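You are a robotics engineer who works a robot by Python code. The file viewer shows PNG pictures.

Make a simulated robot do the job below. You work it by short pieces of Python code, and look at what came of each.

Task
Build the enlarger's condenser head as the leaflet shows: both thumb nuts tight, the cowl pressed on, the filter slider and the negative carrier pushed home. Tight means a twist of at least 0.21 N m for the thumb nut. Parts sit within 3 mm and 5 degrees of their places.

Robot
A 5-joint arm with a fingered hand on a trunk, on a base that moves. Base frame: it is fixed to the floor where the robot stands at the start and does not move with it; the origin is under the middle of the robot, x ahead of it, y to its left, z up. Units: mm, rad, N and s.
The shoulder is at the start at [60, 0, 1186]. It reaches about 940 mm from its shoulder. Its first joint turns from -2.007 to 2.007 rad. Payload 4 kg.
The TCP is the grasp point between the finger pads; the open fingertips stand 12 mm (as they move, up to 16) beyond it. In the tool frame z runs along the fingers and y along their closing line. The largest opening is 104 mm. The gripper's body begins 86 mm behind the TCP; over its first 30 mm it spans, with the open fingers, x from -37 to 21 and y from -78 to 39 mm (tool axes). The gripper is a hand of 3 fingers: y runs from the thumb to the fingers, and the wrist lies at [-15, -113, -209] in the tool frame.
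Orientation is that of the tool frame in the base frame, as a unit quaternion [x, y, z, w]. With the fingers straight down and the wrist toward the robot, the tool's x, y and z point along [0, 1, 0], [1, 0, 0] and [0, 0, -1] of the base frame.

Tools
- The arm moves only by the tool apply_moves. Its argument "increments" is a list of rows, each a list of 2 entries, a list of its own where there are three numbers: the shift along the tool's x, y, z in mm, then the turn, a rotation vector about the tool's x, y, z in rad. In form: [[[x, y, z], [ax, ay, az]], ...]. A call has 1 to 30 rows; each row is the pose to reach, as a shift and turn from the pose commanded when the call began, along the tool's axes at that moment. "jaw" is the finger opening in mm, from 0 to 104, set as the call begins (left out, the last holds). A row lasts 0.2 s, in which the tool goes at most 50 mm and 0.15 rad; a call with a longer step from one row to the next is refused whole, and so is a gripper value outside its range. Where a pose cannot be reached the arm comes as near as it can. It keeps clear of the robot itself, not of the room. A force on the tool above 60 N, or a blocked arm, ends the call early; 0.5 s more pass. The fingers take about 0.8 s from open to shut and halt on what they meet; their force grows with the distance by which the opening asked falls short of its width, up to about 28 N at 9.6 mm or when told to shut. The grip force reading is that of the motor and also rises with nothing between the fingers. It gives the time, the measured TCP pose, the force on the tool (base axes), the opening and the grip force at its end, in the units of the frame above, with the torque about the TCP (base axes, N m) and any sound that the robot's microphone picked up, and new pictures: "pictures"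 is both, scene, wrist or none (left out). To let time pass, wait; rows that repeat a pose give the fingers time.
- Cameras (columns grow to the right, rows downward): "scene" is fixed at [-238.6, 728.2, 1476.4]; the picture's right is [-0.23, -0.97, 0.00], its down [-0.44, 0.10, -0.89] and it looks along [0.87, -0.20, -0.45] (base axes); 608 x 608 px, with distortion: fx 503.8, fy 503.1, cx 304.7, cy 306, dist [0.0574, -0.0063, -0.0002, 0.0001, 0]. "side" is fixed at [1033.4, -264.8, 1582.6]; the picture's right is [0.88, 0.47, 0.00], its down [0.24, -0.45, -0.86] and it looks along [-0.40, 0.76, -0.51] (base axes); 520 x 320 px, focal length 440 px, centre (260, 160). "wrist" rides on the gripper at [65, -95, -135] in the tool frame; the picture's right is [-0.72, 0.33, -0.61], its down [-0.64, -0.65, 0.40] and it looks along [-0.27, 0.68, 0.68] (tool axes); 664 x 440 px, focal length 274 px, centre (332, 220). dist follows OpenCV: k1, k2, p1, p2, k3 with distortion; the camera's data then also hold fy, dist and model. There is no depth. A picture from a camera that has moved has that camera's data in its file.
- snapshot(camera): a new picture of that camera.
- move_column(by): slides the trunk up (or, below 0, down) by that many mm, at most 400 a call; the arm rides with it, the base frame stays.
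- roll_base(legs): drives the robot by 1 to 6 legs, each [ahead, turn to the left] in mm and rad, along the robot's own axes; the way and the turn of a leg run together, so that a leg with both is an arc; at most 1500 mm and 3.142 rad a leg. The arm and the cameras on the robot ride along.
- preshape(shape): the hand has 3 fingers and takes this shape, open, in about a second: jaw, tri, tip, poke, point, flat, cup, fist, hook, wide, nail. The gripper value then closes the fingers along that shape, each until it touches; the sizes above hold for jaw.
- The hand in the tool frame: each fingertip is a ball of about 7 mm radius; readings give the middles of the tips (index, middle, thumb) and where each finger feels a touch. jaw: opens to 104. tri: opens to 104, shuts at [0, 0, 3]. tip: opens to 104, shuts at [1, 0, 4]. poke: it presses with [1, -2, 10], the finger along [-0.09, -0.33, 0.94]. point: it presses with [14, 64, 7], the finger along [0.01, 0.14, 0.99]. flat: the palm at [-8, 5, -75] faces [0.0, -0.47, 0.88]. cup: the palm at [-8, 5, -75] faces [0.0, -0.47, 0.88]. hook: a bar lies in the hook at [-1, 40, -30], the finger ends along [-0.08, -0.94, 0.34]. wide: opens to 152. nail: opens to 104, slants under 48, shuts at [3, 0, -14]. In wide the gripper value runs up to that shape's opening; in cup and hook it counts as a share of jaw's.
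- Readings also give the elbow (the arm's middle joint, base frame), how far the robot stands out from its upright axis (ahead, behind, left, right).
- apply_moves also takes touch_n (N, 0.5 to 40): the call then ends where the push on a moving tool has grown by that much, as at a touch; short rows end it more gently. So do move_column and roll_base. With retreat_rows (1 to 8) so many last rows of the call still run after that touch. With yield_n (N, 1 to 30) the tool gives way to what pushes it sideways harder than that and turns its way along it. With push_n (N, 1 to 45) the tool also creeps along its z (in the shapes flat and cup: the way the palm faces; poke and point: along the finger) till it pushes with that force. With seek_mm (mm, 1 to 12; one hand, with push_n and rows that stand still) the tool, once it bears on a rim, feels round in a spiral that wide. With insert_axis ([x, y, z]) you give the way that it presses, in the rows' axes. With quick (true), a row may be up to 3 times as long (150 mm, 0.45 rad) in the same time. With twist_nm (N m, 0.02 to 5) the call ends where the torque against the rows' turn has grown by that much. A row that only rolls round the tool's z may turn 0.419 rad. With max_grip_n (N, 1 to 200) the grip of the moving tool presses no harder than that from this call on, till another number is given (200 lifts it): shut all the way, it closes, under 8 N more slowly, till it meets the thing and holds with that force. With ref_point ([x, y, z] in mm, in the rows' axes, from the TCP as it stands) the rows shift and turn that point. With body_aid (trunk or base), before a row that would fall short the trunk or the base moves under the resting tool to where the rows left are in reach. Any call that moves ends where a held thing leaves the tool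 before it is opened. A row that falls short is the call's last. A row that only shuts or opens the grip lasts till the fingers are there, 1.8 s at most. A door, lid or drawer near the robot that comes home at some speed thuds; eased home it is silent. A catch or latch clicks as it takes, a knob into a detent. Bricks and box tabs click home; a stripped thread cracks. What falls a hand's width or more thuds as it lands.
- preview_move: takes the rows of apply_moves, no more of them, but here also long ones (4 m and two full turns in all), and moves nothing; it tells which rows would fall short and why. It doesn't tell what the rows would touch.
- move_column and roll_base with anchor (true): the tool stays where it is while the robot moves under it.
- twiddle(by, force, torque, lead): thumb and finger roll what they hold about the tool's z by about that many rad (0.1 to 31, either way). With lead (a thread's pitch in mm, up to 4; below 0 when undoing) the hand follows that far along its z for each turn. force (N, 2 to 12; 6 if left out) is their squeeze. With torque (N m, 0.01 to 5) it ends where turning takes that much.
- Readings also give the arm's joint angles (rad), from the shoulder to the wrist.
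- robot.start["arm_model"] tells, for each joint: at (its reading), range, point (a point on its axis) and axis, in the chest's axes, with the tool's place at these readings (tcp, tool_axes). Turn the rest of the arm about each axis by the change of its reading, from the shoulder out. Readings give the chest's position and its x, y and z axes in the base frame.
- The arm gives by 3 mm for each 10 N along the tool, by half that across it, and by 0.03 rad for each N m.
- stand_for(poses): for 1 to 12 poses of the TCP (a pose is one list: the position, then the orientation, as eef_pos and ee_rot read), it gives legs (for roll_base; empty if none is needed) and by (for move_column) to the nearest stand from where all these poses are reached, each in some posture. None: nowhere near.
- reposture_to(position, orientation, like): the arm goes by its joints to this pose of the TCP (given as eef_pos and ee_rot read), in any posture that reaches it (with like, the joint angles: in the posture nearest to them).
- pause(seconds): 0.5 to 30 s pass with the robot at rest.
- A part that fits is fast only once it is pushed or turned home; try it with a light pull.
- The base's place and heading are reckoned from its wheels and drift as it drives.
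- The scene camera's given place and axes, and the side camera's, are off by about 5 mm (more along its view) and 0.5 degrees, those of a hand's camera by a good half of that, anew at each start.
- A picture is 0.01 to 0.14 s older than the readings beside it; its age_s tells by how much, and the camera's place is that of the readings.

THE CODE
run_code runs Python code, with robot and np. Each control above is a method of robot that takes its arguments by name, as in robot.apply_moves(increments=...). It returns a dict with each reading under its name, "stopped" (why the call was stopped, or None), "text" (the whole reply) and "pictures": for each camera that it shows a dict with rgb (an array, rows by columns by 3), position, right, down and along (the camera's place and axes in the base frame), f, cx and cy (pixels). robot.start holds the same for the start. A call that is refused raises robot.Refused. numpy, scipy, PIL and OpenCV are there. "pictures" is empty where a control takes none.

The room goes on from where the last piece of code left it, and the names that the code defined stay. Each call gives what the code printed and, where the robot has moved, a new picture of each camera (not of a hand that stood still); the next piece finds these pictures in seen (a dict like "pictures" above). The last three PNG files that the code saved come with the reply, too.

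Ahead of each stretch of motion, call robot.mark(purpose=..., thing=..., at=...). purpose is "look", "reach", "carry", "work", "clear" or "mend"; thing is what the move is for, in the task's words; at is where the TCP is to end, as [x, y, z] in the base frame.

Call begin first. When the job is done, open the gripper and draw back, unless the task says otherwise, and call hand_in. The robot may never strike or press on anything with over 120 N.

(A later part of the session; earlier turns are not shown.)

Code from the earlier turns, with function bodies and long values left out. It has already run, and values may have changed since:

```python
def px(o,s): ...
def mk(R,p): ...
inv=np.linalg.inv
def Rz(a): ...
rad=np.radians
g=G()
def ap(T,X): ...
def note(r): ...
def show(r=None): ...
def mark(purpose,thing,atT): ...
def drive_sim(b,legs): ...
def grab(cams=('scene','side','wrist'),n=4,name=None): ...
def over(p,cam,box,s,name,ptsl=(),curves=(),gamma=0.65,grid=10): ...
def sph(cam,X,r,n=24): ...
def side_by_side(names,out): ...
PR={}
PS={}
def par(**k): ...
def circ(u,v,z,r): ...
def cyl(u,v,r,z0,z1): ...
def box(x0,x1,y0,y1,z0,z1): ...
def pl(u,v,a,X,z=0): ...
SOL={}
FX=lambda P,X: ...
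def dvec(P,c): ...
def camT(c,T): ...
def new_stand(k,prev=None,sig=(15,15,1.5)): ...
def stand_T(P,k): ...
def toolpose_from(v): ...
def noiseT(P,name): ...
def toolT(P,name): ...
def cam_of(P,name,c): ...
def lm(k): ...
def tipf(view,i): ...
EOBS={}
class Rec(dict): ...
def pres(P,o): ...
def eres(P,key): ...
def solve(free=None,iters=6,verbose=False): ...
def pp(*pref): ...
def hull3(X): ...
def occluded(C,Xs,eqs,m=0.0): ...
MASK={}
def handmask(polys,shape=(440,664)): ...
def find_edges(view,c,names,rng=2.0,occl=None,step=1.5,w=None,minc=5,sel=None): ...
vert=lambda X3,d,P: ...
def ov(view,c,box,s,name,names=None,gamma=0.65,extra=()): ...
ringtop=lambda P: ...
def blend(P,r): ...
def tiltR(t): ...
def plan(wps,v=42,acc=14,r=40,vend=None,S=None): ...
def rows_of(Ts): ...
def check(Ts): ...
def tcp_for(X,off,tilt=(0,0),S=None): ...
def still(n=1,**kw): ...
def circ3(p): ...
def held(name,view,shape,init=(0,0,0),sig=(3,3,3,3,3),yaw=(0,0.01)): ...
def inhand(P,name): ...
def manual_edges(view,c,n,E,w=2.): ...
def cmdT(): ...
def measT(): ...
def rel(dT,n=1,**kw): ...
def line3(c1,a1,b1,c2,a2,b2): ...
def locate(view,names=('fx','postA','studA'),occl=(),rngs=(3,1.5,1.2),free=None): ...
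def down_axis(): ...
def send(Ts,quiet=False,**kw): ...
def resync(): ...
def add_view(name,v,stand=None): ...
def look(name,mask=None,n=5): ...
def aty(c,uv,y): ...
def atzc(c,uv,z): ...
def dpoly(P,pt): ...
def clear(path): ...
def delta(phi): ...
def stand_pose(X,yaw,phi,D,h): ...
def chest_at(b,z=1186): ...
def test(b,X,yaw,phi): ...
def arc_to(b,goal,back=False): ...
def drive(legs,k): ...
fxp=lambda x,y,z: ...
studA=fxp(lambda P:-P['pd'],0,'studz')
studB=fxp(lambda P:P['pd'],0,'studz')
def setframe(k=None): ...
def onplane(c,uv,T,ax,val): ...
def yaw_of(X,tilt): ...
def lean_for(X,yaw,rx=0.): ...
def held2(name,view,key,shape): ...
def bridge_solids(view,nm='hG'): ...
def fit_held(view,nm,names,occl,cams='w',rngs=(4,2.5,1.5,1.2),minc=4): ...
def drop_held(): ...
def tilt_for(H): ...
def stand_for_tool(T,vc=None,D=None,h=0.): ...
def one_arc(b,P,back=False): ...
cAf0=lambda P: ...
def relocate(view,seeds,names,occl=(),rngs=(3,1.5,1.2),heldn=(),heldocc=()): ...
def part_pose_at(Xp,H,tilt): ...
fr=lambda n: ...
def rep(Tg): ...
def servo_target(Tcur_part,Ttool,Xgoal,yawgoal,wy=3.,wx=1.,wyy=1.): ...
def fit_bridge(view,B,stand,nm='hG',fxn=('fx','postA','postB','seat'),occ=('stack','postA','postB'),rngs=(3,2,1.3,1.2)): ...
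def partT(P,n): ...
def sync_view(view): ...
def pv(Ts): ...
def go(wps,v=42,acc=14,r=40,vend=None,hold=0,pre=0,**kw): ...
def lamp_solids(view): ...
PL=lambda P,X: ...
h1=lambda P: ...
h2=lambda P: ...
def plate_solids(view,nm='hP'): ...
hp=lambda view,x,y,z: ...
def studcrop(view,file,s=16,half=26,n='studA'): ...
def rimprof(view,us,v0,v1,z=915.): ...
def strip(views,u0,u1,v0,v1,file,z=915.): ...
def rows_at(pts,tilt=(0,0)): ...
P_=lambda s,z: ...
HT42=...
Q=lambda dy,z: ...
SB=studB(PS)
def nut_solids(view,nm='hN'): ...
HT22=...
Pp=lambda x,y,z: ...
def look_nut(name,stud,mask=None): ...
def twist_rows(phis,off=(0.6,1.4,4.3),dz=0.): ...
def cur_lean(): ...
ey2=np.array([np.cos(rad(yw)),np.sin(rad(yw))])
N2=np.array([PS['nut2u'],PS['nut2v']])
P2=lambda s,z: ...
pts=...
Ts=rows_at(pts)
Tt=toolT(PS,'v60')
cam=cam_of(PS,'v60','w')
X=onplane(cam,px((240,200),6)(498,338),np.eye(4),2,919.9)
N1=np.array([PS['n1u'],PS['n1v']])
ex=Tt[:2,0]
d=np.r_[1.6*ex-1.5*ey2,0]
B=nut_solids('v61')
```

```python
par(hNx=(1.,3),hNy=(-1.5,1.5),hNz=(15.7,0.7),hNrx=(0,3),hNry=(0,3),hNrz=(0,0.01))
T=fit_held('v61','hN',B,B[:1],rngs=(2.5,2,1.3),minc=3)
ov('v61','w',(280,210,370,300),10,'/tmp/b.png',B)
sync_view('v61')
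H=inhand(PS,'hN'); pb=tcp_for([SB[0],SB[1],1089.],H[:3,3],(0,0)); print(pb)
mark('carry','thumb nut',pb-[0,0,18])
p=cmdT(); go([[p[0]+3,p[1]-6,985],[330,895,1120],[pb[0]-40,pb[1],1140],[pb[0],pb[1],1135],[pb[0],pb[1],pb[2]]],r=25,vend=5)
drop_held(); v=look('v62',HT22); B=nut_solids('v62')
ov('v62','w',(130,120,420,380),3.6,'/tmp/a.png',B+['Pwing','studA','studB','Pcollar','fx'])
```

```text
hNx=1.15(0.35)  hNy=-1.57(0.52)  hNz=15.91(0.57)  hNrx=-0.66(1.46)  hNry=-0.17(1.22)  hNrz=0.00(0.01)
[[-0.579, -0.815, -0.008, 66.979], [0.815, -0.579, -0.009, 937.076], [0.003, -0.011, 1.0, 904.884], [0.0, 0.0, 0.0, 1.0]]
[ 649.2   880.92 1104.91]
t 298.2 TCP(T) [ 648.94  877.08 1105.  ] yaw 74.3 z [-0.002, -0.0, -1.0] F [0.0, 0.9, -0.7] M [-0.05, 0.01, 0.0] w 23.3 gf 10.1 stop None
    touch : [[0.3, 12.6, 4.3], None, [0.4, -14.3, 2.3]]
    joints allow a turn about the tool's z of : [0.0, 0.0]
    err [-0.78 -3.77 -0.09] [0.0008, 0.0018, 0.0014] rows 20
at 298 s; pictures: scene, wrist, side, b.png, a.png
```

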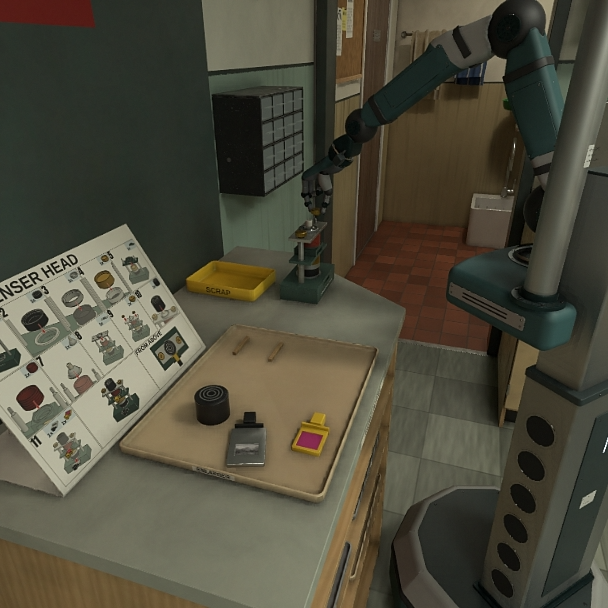

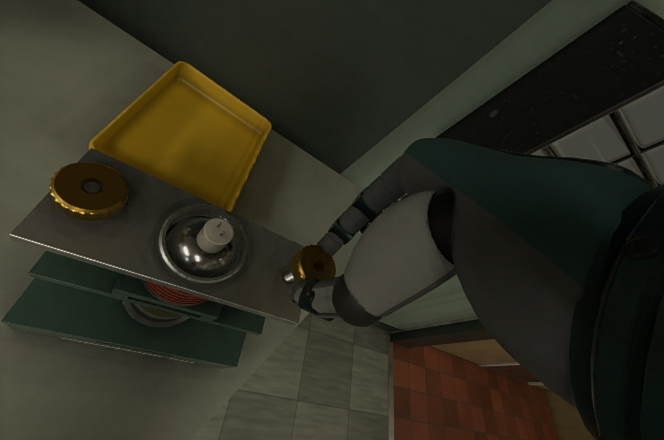

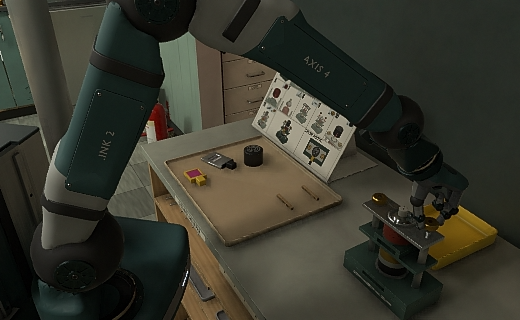

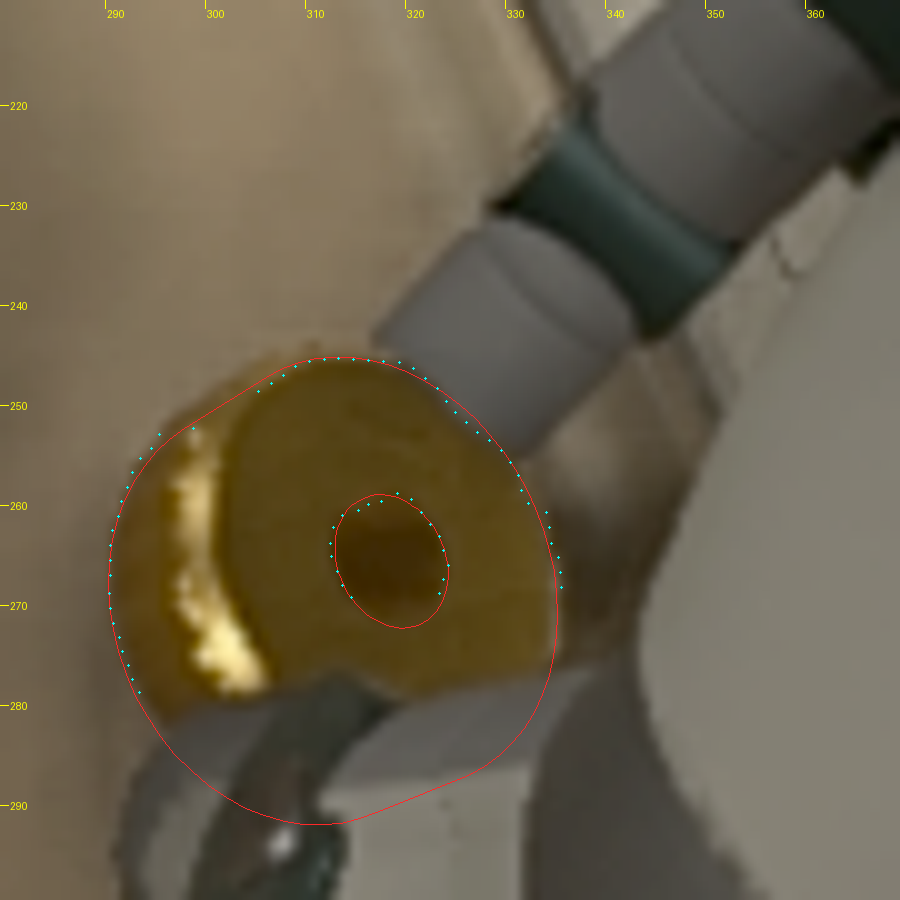

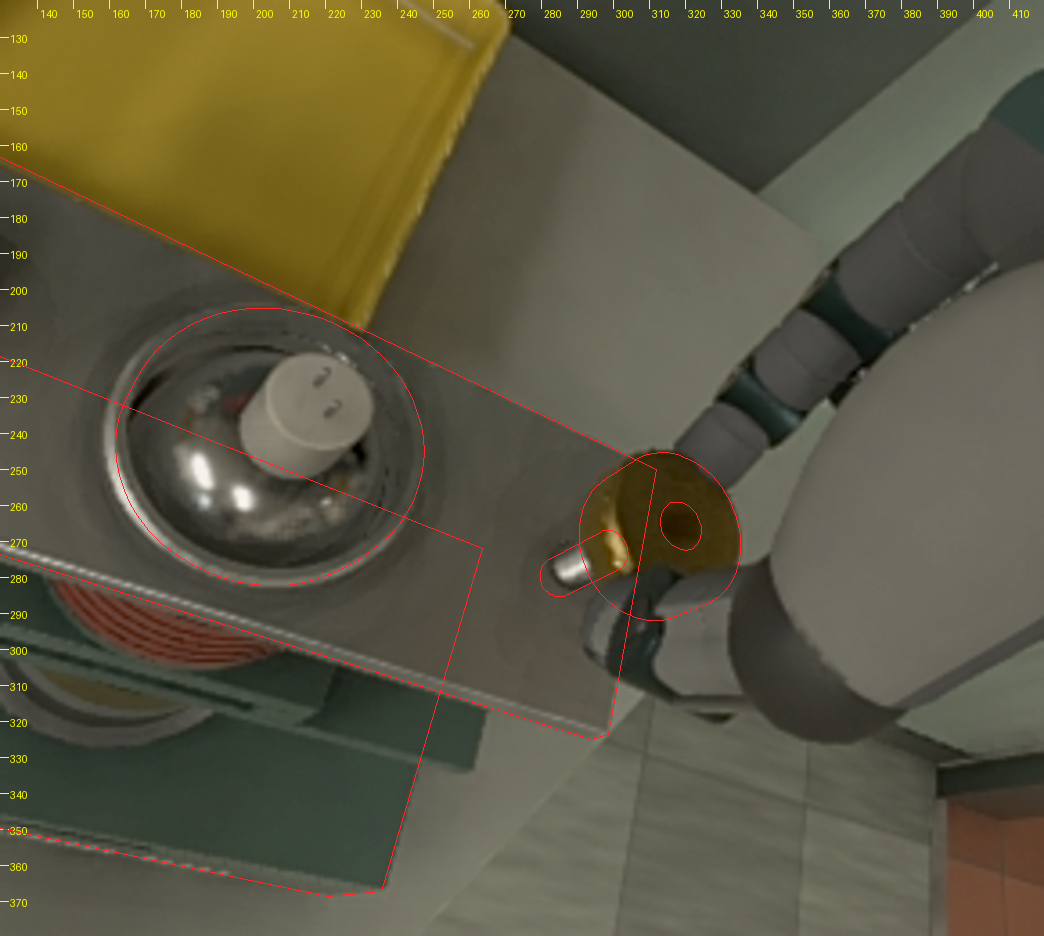

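```python
HT22b=handmask([[[289,294],[293,281],[310,275],[340,272],[346,245],[372,205],[372,166],[405,135],[500,140],[664,180],[664,440],[590,440],[490,345],[455,285],[385,320],[360,330],[320,324],[292,306]],[[312,243],[360,190],[375,200],[335,258]]])
MASK['v62','w']=HT22b
SOL['nutA']=lambda P:ap(mk(np.eye(3),studA(P)*[1,1,0]+[0,0,P['Pz']+6.3]),cyl(0,0,P['nut1r'],P['nut1b']-905,P['nut1t']-905))
locate('v62',names=('Pwing','fx','Gwing'),occl=['Gblock','R','stack','postA','postB','nutA']+B[:1],rngs=(2.5,1.5,1.2))
PR['hNy'][:]=[-1.2,1.0]; PR['hNz'][:]=[15.8,0.6]
T=fit_held('v62','hN',B,B[:1],rngs=(2,1.3),minc=3); print(toolT(PS,'v62')[:3,3],'nut-stud',T[:3,3]-SB)
ov('v62','w',(0,130,360,380),3.4,'/tmp/a.png',B+['Pwing','studB','fx','Gwing','nutA'])
ov('v62','d',(400,195,460,255),14,'/tmp/b.png',B[:1]+['studB'])
ov('v62','s',(290,185,340,235),16,'/tmp/c.png',B[:1]+['studB'])
```

```text
v62 {'Pwing': 316, 'fx': 160, 'Gwing': 168} [np.float64(0.59), np.float64(-0.5), np.float64(0.42), np.float64(0.09), np.float64(-0.11), np.float64(0.27)]
hNx=1.46(0.28)  hNy=-0.69(0.47)  hNz=16.05(0.46)  hNrx=-0.43(1.15)  hNry=-0.98(1.19)  hNrz=0.00(0.01)
[[0.267, -0.964, -0.012, 647.852], [0.963, 0.267, -0.018, 877.357], [0.021, -0.006, 1.0, 1089.388], [0.0, 0.0, 0.0, 1.0]]
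[ 649.45  877.57 1105.44] nut-stud [ 0.19 -2.36 10.56]
at 298 s; pictures: a.png, b.png, c.png
```

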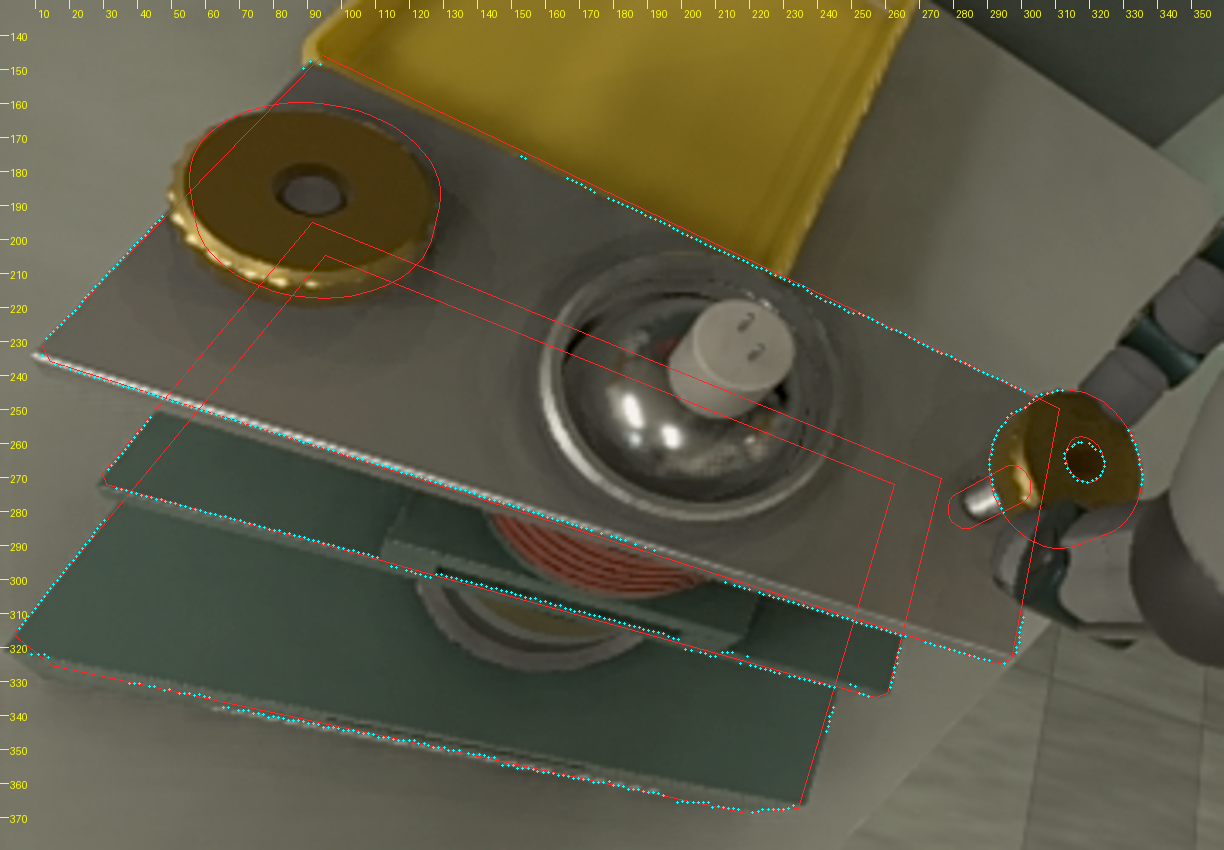

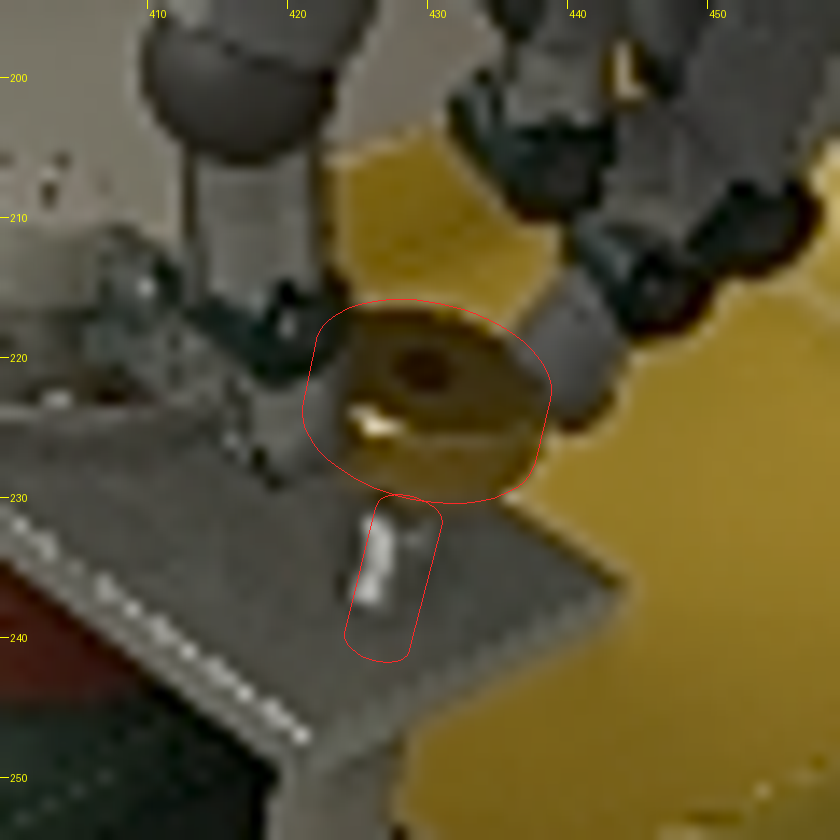

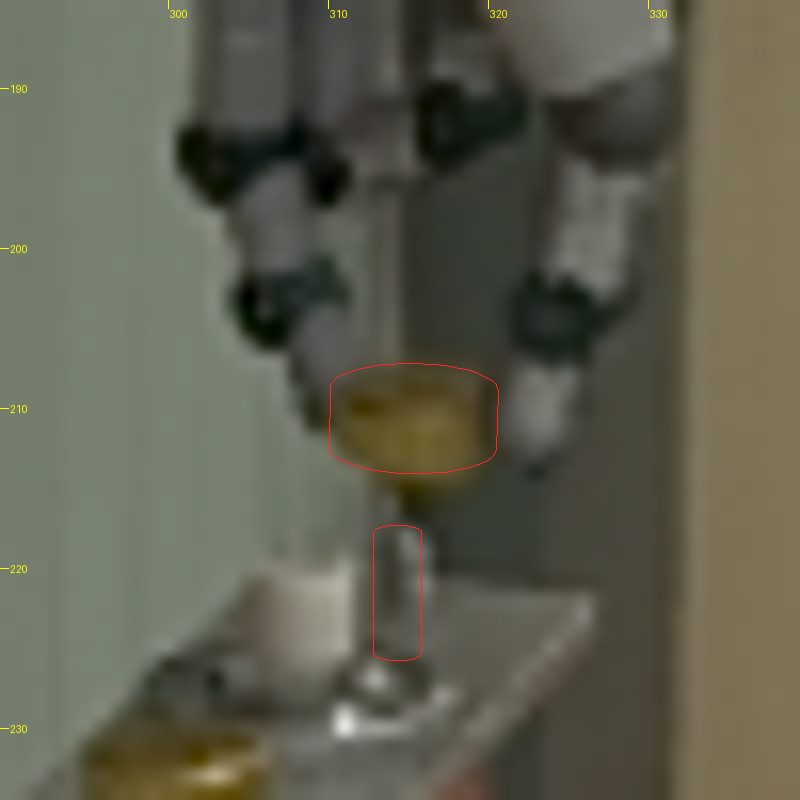

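```python
par(F2u=(0,2),F2v=(0,2),F2a=(0,1),P2u=(0,0.7),P2v=(0,0.7),P2a=(0,0.6),G2u=(0,0.7),G2v=(0,0.7),G2a=(0,0.6))
def off2(P,n):
    c=np.array([P['fxu'],P['fxv'],0]); R=Rz(rad(P[n+'a'])); return mk(R,c-R@c+[P[n+'u'],P[n+'v'],0])
F2=lambda P,X:ap(off2(P,'F2'),X)
for n in('fx','postA','postB','studA','studB','nutA','stack','R'): SOL[n+'2']=(lambda n:lambda P:F2(P,SOL[n](P)))(n)
for n in('Pwing','Pcollar'): SOL[n+'2']=(lambda n:lambda P:F2(P,ap(off2(P,'P2'),SOL[n](P))))(n)
for n in('Gwing','Gblock'): SOL[n+'2']=(lambda n:lambda P:F2(P,ap(off2(P,'G2'),SOL[n](P))))(n)
SOL['brhA2']=lambda P:F2(P,circ(*studA(P)[:2],P['Pz']+6.3+14.9,4.25))
ALL2=['fx2','postA2','postB2','nutA2','stack2','R2','Pwing2','Gwing2','Gblock2','Pcollar2']
for k in list(EOBS):
    if k[0]=='v62' and '@' not in k[2]: EOBS.pop(k)
MASK['v58','w']=handmask([[[300,222],[345,190],[372,166],[405,135],[500,140],[664,180],[664,440],[590,440],[490,345],[452,275],[385,290],[350,288],[305,275]]])
for rg in(3,2,1.3,1.2):
    for vw in('v58','v62'):
        find_edges(vw,'w',['fx2','Pwing2','Gwing2','nutA2','brhA2'],rng=rg,minc=3,occl=ALL2+(B[:1] if vw=='v62' else []))
    for c in 'sd': find_edges('v59',c,['fx2','Pwing2'],rng=1.0,minc=4,occl=ALL2)
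    solve(iters=2,free=lambda n:n[:2] in('F2','P2','G2') or n.startswith('nv58_') or n.startswith('nv62_'))
pp('F2','P2','G2'); print([round(PS[f'nv62_{i}'],2) for i in range(6)])
T=toolT(PS,'v62')@inhand(PS,'hN'); SB2=F2(PS,studB(PS)); print(toolT(PS,'v62')[:3,3],'nut-stud',T[:3,3]-SB2)
ov('v62','w',(0,130,360,380),3.4,'/tmp/a.png',B+['Pwing2','studB2','fx2','Gwing2','nutA2','brhA2','Pcollar2'])
ov('v62','w',(265,235,345,305),14,'/tmp/b.png',['studB2'],extra=[circ(*SB2[:2],1065.9,4.9)])
ov('v58','w',(220,240,510,430),4,'/tmp/c.png',['Pwing2','studB2','fx2','Gwing2','nutA2','brhA2','Pcollar2'])
```

```text
F2u=-0.31(0.18)  F2v=-1.16(0.13)  F2a=0.42(0.08)  P2u=0.09(0.06)  P2v=-0.06(0.08)  P2a=-0.39(0.06)  G2u=0.05(0.09)  G2v=0.66(0.06)  G2a=0.21(0.06)
[np.float64(-0.28), np.float64(-1.1), np.float64(0.07), np.float64(0.03), np.float64(-0.21), np.float64(0.33)]
[ 648.99  876.62 1105.09] nut-stud [ 0.07 -2.6  10.21]
at 298 s; pictures: a.png, b.png, c.png
```

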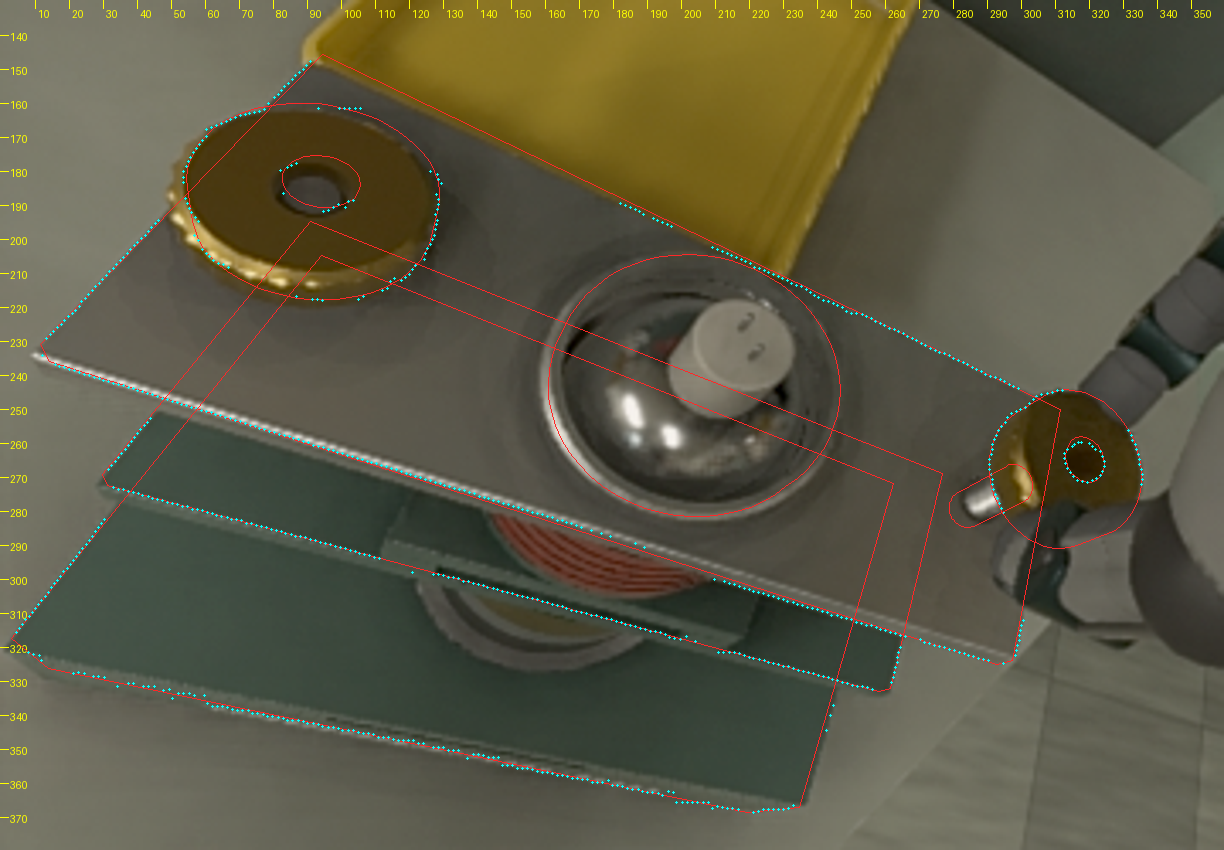

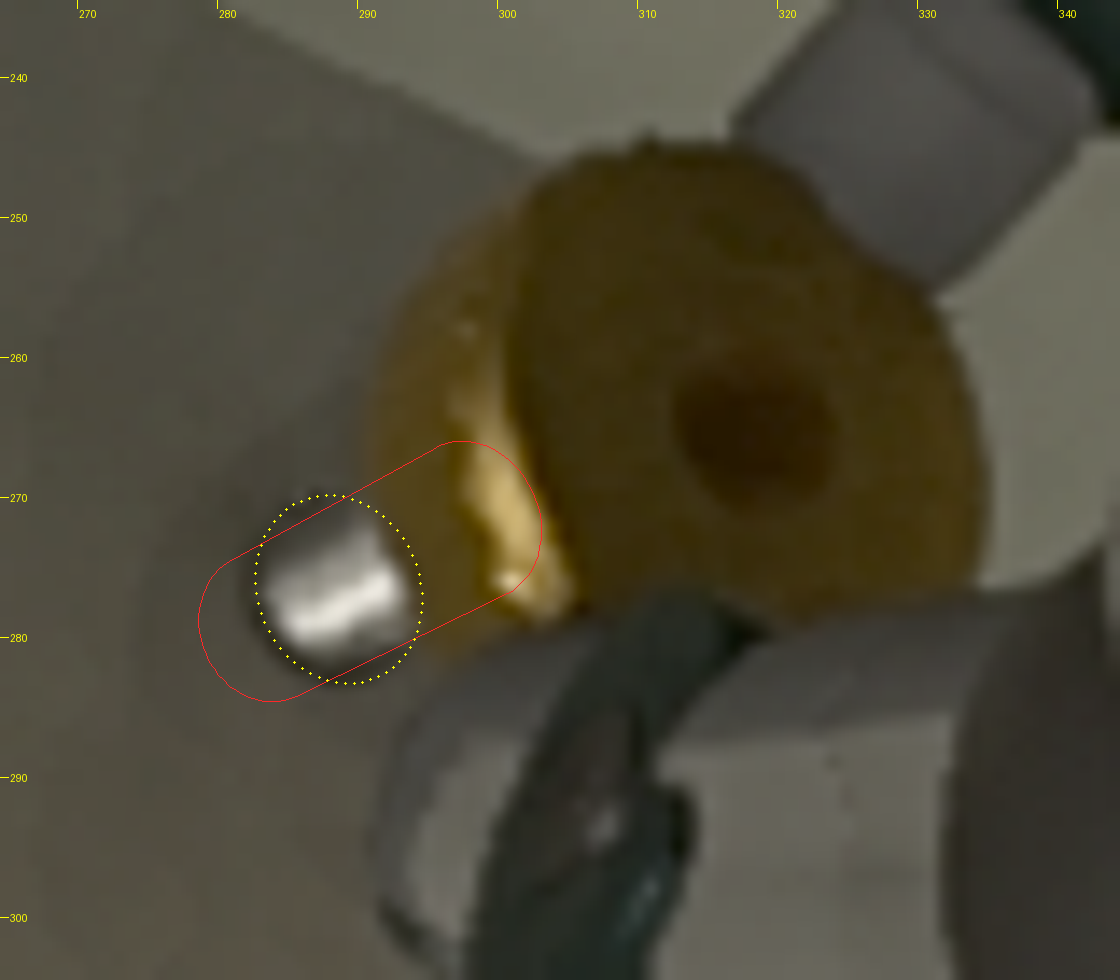

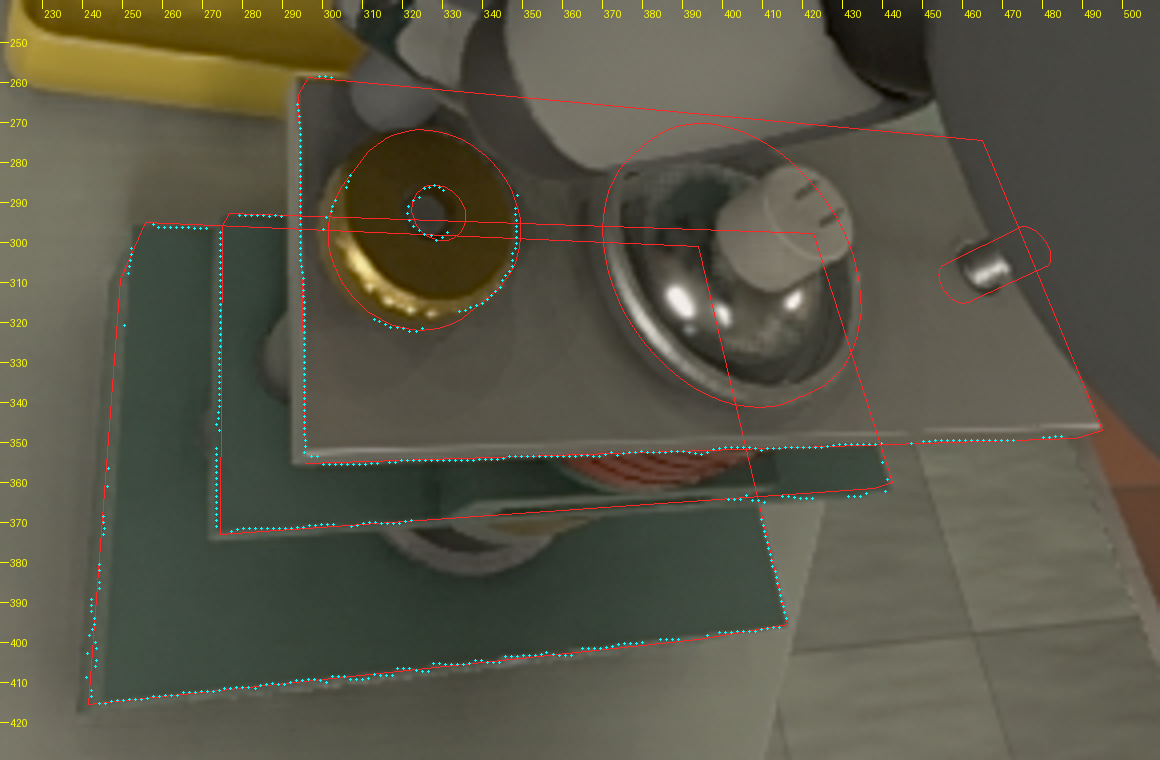

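```python
sync_view('v62'); c=np.array([-0.3,2.3,0])
r=rel([c*0.8+[0,0,-2.5],c+[0,0,-6],c+[0,0,-9],c+[0,0,-11],c+[0,0,-13],c+[0,0,-15],c+[0,0,-17],c+[0,0,-19],c+[0,0,-21]],touch_n=2.5)
drop_held(); v=look('v63',HT22b); B=nut_solids('v63')
locate('v63',names=('Pwing2','fx2','Gwing2'),occl=ALL2+B[:1],rngs=(2.5,1.5,1.2))
T=fit_held('v63','hN',B,B[:1],rngs=(2.5,1.3),minc=3); print('TCP',toolT(PS,'v63')[:3,3],'nut-stud',T[:3,3]-SB2)
ov('v63','w',(260,210,380,330),8,'/tmp/a.png',B+['Pwing2'])
ov('v63','d',(400,200,460,260),14,'/tmp/b.png',[]); ov('v63','s',(290,190,340,240),16,'/tmp/c.png',[])
```

```text
t 300.8 TCP(T) [ 647.72  879.61 1086.4 ] yaw 74.3 z [-0.002, -0.0, -1.0] F [1.1, 1.5, 0.6] M [-0.01, 0.02, 0.0] w 23.0 gf 10.1 stop stopped in row 9: the force on the tool changed by as much as was asked; the commanded pose now lies on the row's line, as far along as the tool got
    touch : [[-0.2, 11.3, 3.5], None, [0.6, -15.6, 2.3]]
    joints allow a turn about the tool's z of : [0.0, 0.0]
    stopped in row 9 : the force on the tool changed by as much as was asked; the commanded pose now lies on the row's line, as far along as the tool got
    err [ 1.12  0.4  -2.31] [0.0008, 0.0018, 0.0031] rows 9
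v63 {'Pwing2': 270, 'fx2': 173, 'Gwing2': 132} [np.float64(0.57), np.float64(-0.59), np.float64(0.72), np.float64(0.07), np.float64(0.16), np.float64(-0.18)]
hNx=1.74(0.27)  hNy=-0.42(0.47)  hNz=15.76(0.45)  hNrx=0.64(1.02)  hNry=-1.33(1.18)  hNrz=-0.00(0.01)
[[0.273, -0.962, 0.01, 646.375], [0.962, 0.273, -0.028, 879.57], [0.024, 0.017, 1.0, 1072.093], [0.0, 0.0, 0.0, 1.0]]
TCP [ 648.25  879.46 1087.84] nut-stud [-0.98  0.57 -6.73]
at 301 s; pictures: scene, wrist, side, a.png, b.png, c.png
```

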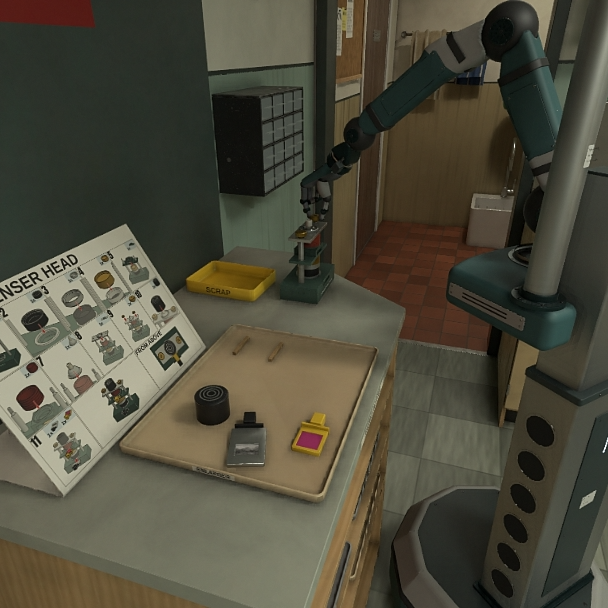

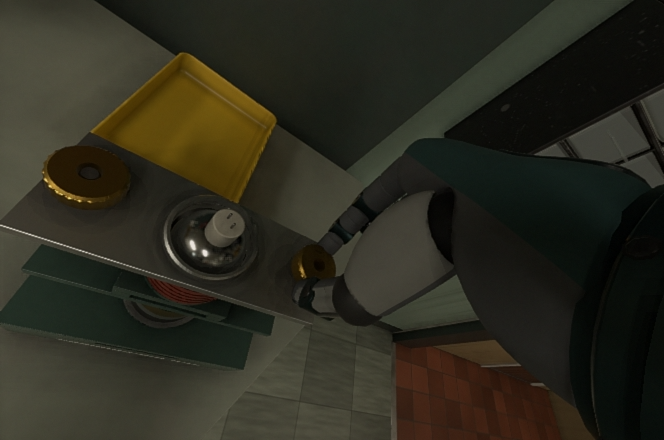

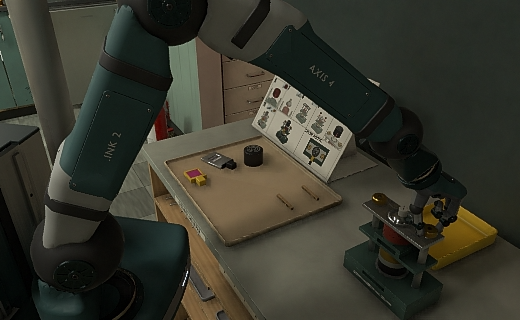

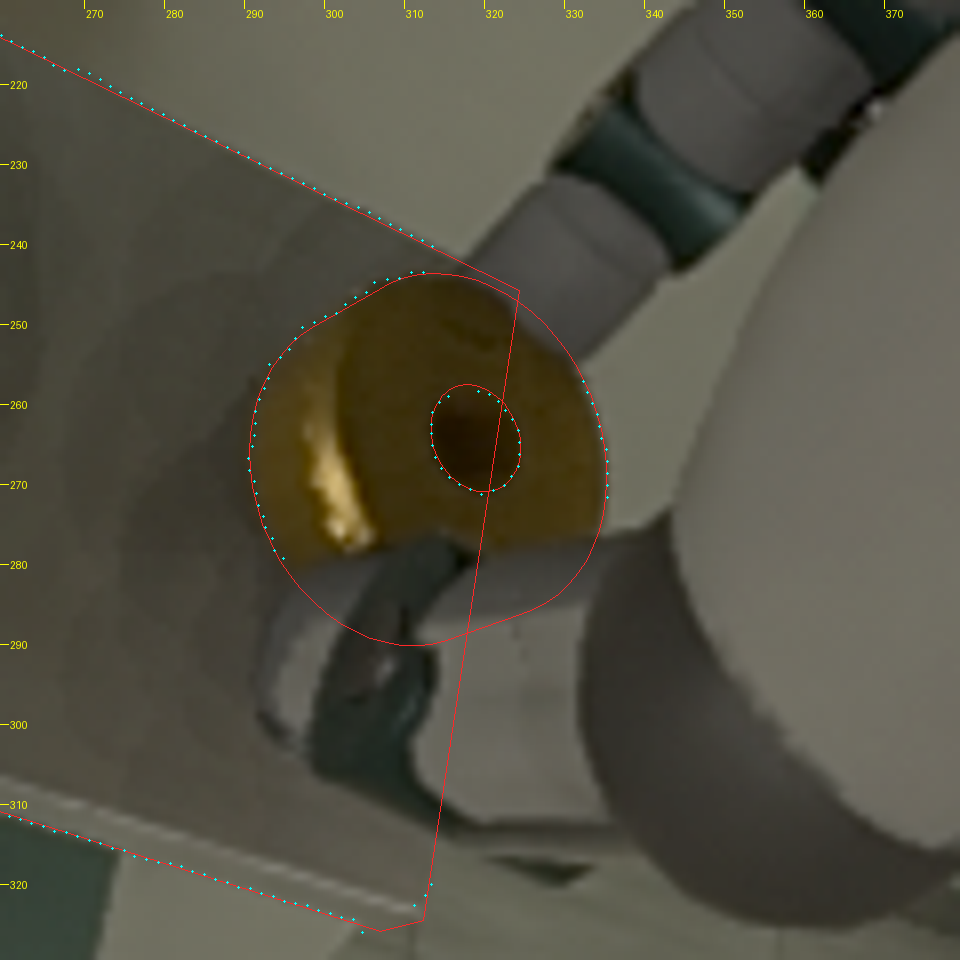

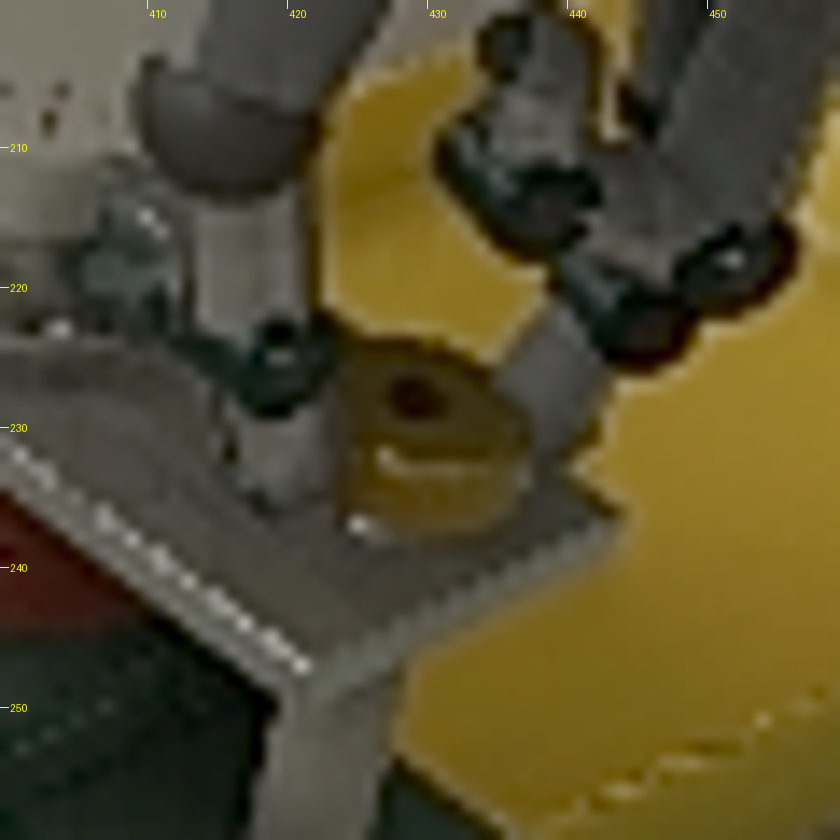

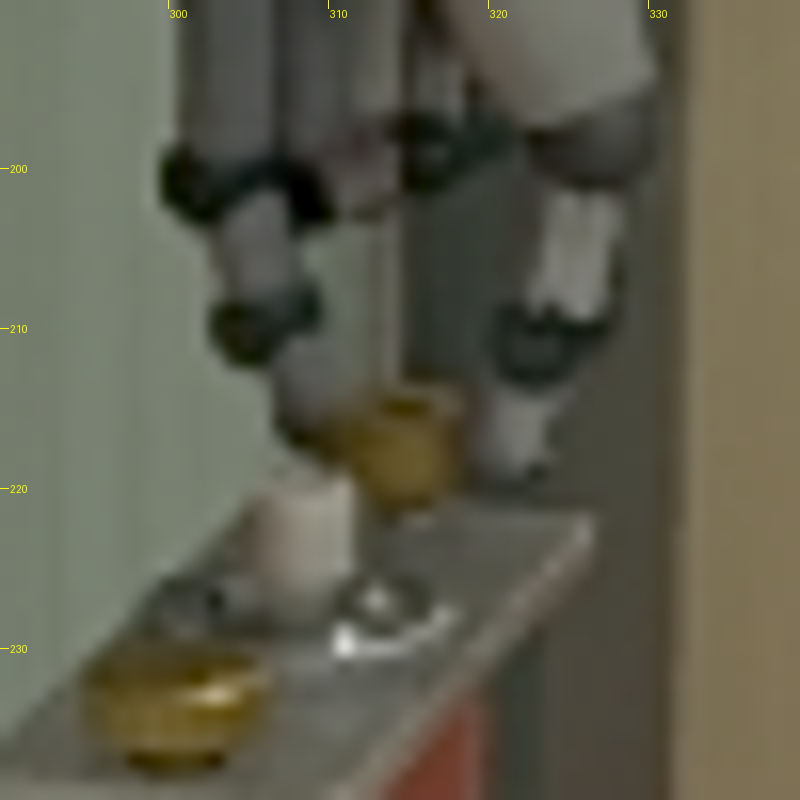

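```python
Tt=toolT(PS,'v63'); ex=Tt[:3,0]; eyy=Tt[:3,1]
mark('work','thumb nut',cmdT()-[0,0,8])
d=0.9*ex-1.2*eyy+[0,0,-2.2]
r=rel([d*0,d*0.5,d],jaw=31,max_grip_n=200); print(g.r['fingertips'])
r=note(robot.twiddle(by=15.,force=8.,torque=0.28,lead=1.25)); print(r['text'])
resync(); show()
v=look('v64',None)
ov('v64','w',(260,210,380,330),8,'/tmp/a.png',[]); ov('v64','d',(400,200,460,260),14,'/tmp/b.png',[]); ov('v64','s',(290,190,340,240),16,'/tmp/c.png',[])
```

```text
t 302.3 TCP(T) [ 646.72  878.35 1084.3 ] yaw 74.3 z [-0.002, -0.0, -1.0] F [0.1, -0.5, 0.4] M [0.05, -0.01, 0.02] w 30.0 gf 0.1 stop None
    joints allow a turn about the tool's z of : [0.0, 0.0]
    err [-0.28 -0.29 -0.09] [0.0008, 0.0018, 0.0047] rows 3
[[-0.6, 22.4, 3.5], [-8.8, -3.9, -49.2], [-0.3, -23.8, 3.6]]
time_s: 348.3
eef_pos: [997.2, 442.5, 1082.3]
ee_rot: [0.386, 0.923, 0.0, -0.001]
ft_force: [0.2, -0.2, 0.4]
mean force: [-0.24, -0.43, -0.15]
torque: [0.01, 0.01, 0.0]
gripper_width: 28.0
grip_force: 0.0
shape: tip
fingertips: [[8.3, 20.3, 3.8], [-9.0, -3.7, -49.8], [-8.1, -22.0, 2.6]]
joint angles: [-0.456, 0.342, 0.0, 1.934, 0.0, 0.218, 0.003]
elbow: [717.9, 144.3, 1493.3]
trunk travel left (down, up): [-699.0, 291.0]
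robot x, y, heading: [555.6, 17.5, 0.324]
stands out: [601.0, 286.0, 326.0, 326.0]
chest position: [555.7, 19.6, 1186.5]
chest axes: [[0.947, 0.3212, 0.0], [-0.3212, 0.947, -0.0001], [0.0, 0.0001, 1.0]]
fingers rolled: 15.027
strokes: 22
t 348.3 TCP(T) [ 647.55  879.51 1082.3 ] yaw 74.3 z [-0.002, -0.0, -1.0] F [0.2, -0.2, 0.4] M [0.01, 0.01, 0.0] w 28.0 gf 0.0 stop None
    mean force : [-0.24, -0.43, -0.15]
    fingers rolled : 15.027
    strokes : 22
at 348 s; pictures: scene, wrist, side, a.png, b.png, c.png
```

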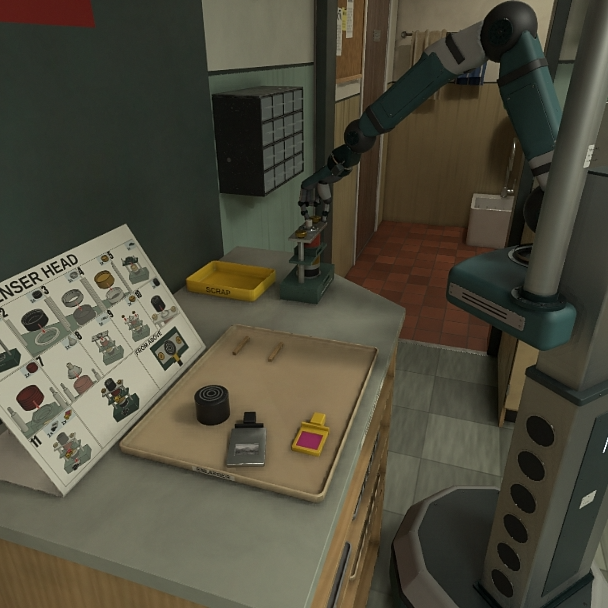

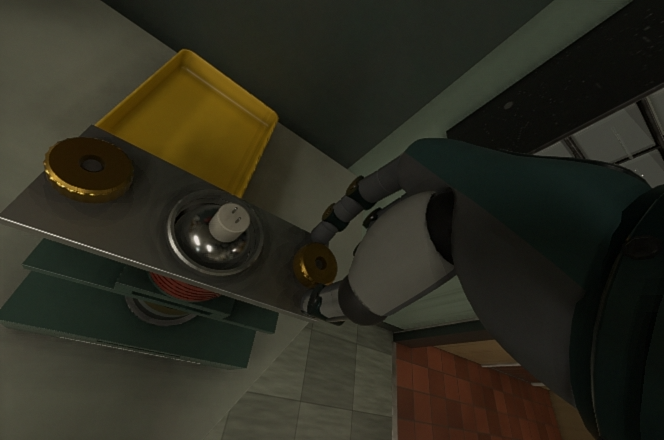

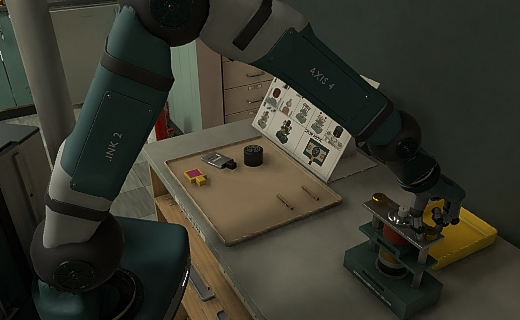

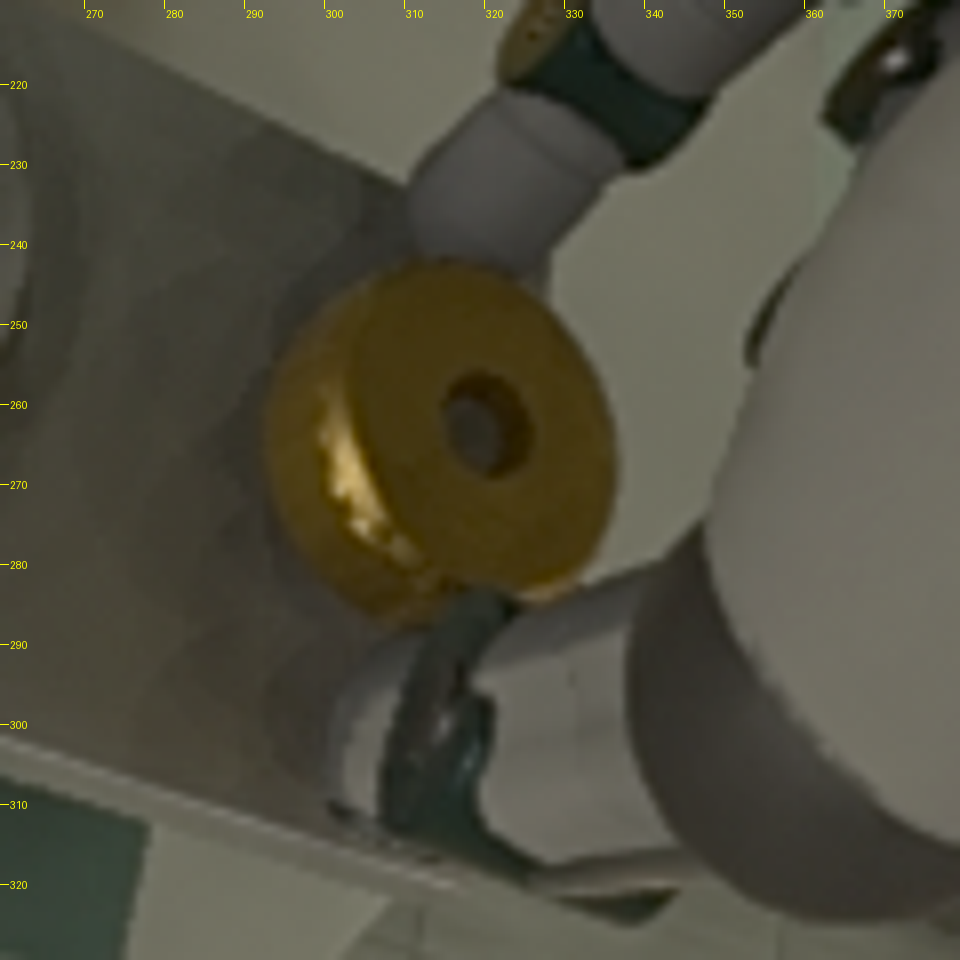

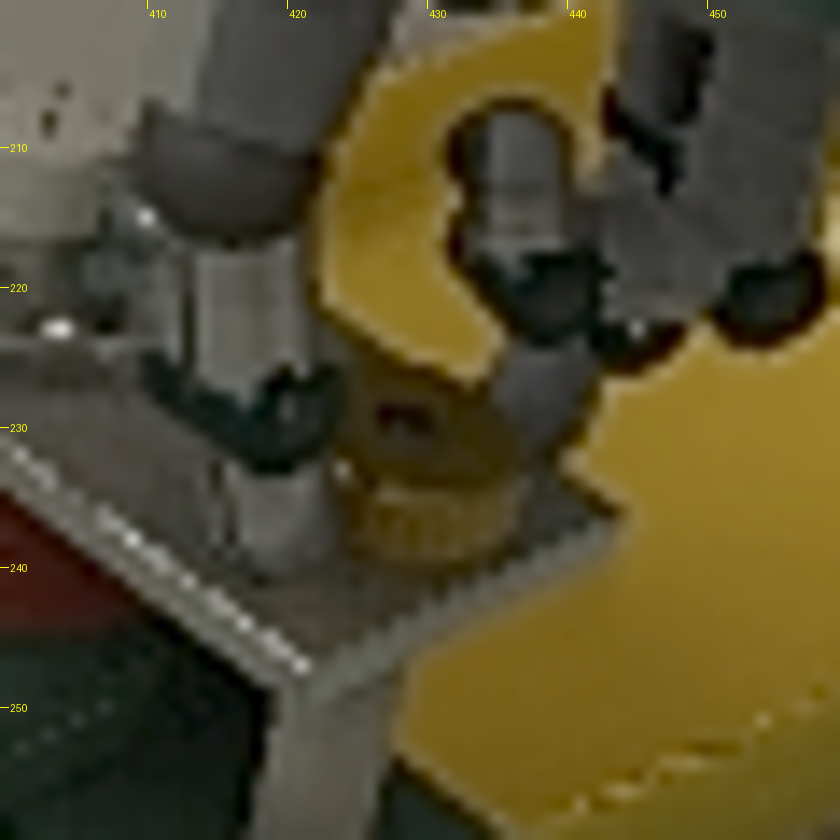

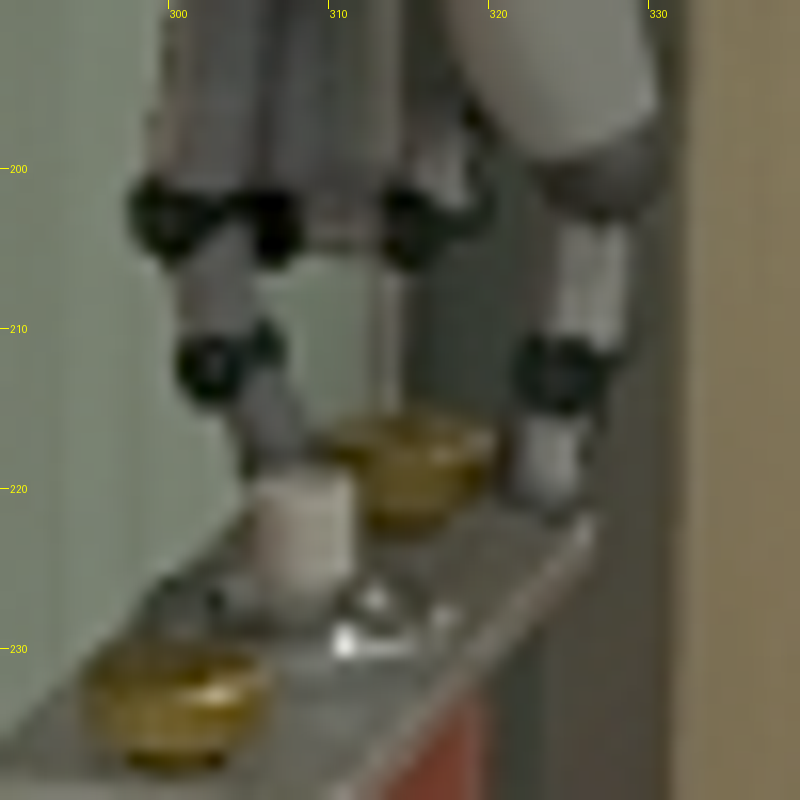

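```python
r=note(robot.twiddle(by=14.,force=8.,torque=0.28,lead=1.25)); print(r['text'])
resync(); show()
drop_held(); v=look('v65',HT22b); B=nut_solids('v65')
locate('v65',names=('Pwing2','fx2','Gwing2'),occl=ALL2+B[:1],rngs=(2.5,1.5,1.2))
PR['hNz'][:]=[14.5,1.5]; PR['hNy'][:]=[0.5,1.5]
T=fit_held('v65','hN',B,B[:1],rngs=(3,2,1.3),minc=3); print('TCP',toolT(PS,'v65')[:3,3],'nut-stud',T[:3,3]-SB2)
ov('v65','w',(260,210,380,330),8,'/tmp/a.png',B); ov('v65','d',(400,200,460,260),14,'/tmp/b.png',[]); ov('v65','s',(290,190,340,240),16,'/tmp/c.png',[])
```

```text
time_s: 370.3
eef_pos: [996.3, 441.5, 1079.0]
ee_rot: [0.386, 0.923, 0.002, -0.001]
ft_force: [0.3, -1.3, 3.4]
mean force: [0.72, -0.38, 4.04]
torque: [-0.02, 0.01, -0.03]
gripper_width: 21.0
grip_force: 9.2
shape: tip
fingertips: [[0.9, 16.7, 3.9], [-8.7, -2.6, -58.6], [-0.3, -19.6, 3.3]]
touch: [[1.3, 14.5, 5.1], -, [1.0, -16.0, 6.2]]
joint angles: [-0.456, 0.349, 0.0, 1.934, 0.0, 0.211, 0.005]
elbow: [721.7, 144.6, 1493.0]
trunk travel left (down, up): [-699.0, 291.0]
robot x, y, heading: [555.6, 17.5, 0.324]
stands out: [601.0, 286.0, 326.0, 326.0]
chest position: [555.6, 19.3, 1186.5]
chest axes: [[0.947, 0.3212, 0.0002], [-0.3212, 0.947, 0.0], [-0.0002, -0.0001, 1.0]]
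fingers rolled: 4.747
strokes: 7
stopped: the wrist has no room to roll
t 370.3 TCP(T) [ 647.26  878.2  1079.  ] yaw 74.3 z [-0.002, 0.004, -1.0] F [0.3, -1.3, 3.4] M [-0.02, 0.01, -0.03] w 21.0 gf 9.2 stop the wrist has no room to roll
    mean force : [0.72, -0.38, 4.04]
    touch : [[1.3, 14.5, 5.1], None, [1.0, -16.0, 6.2]]
    fingers rolled : 4.747
    strokes : 7
v65 {'Pwing2': 366, 'fx2': 180, 'Gwing2': 115} [np.float64(0.25), np.float64(-1.0), np.float64(0.12), np.float64(0.07), np.float64(0.0), np.float64(-0.43)]
hNx=1.94(0.45)  hNy=-0.59(0.87)  hNz=15.15(0.95)  hNrx=-0.78(1.75)  hNry=-1.53(2.32)  hNrz=0.00(0.01)
[[0.278, -0.96, -0.018, 645.514], [0.96, 0.278, -0.025, 879.008], [0.03, -0.011, 1.0, 1064.532], [0.0, 0.0, 0.0, 1.0]]
TCP [ 647.57  878.98 1079.68] nut-stud [ -1.84   0.   -14.3 ]
at 370 s; pictures: scene, wrist, side, a.png, b.png, c.png
```

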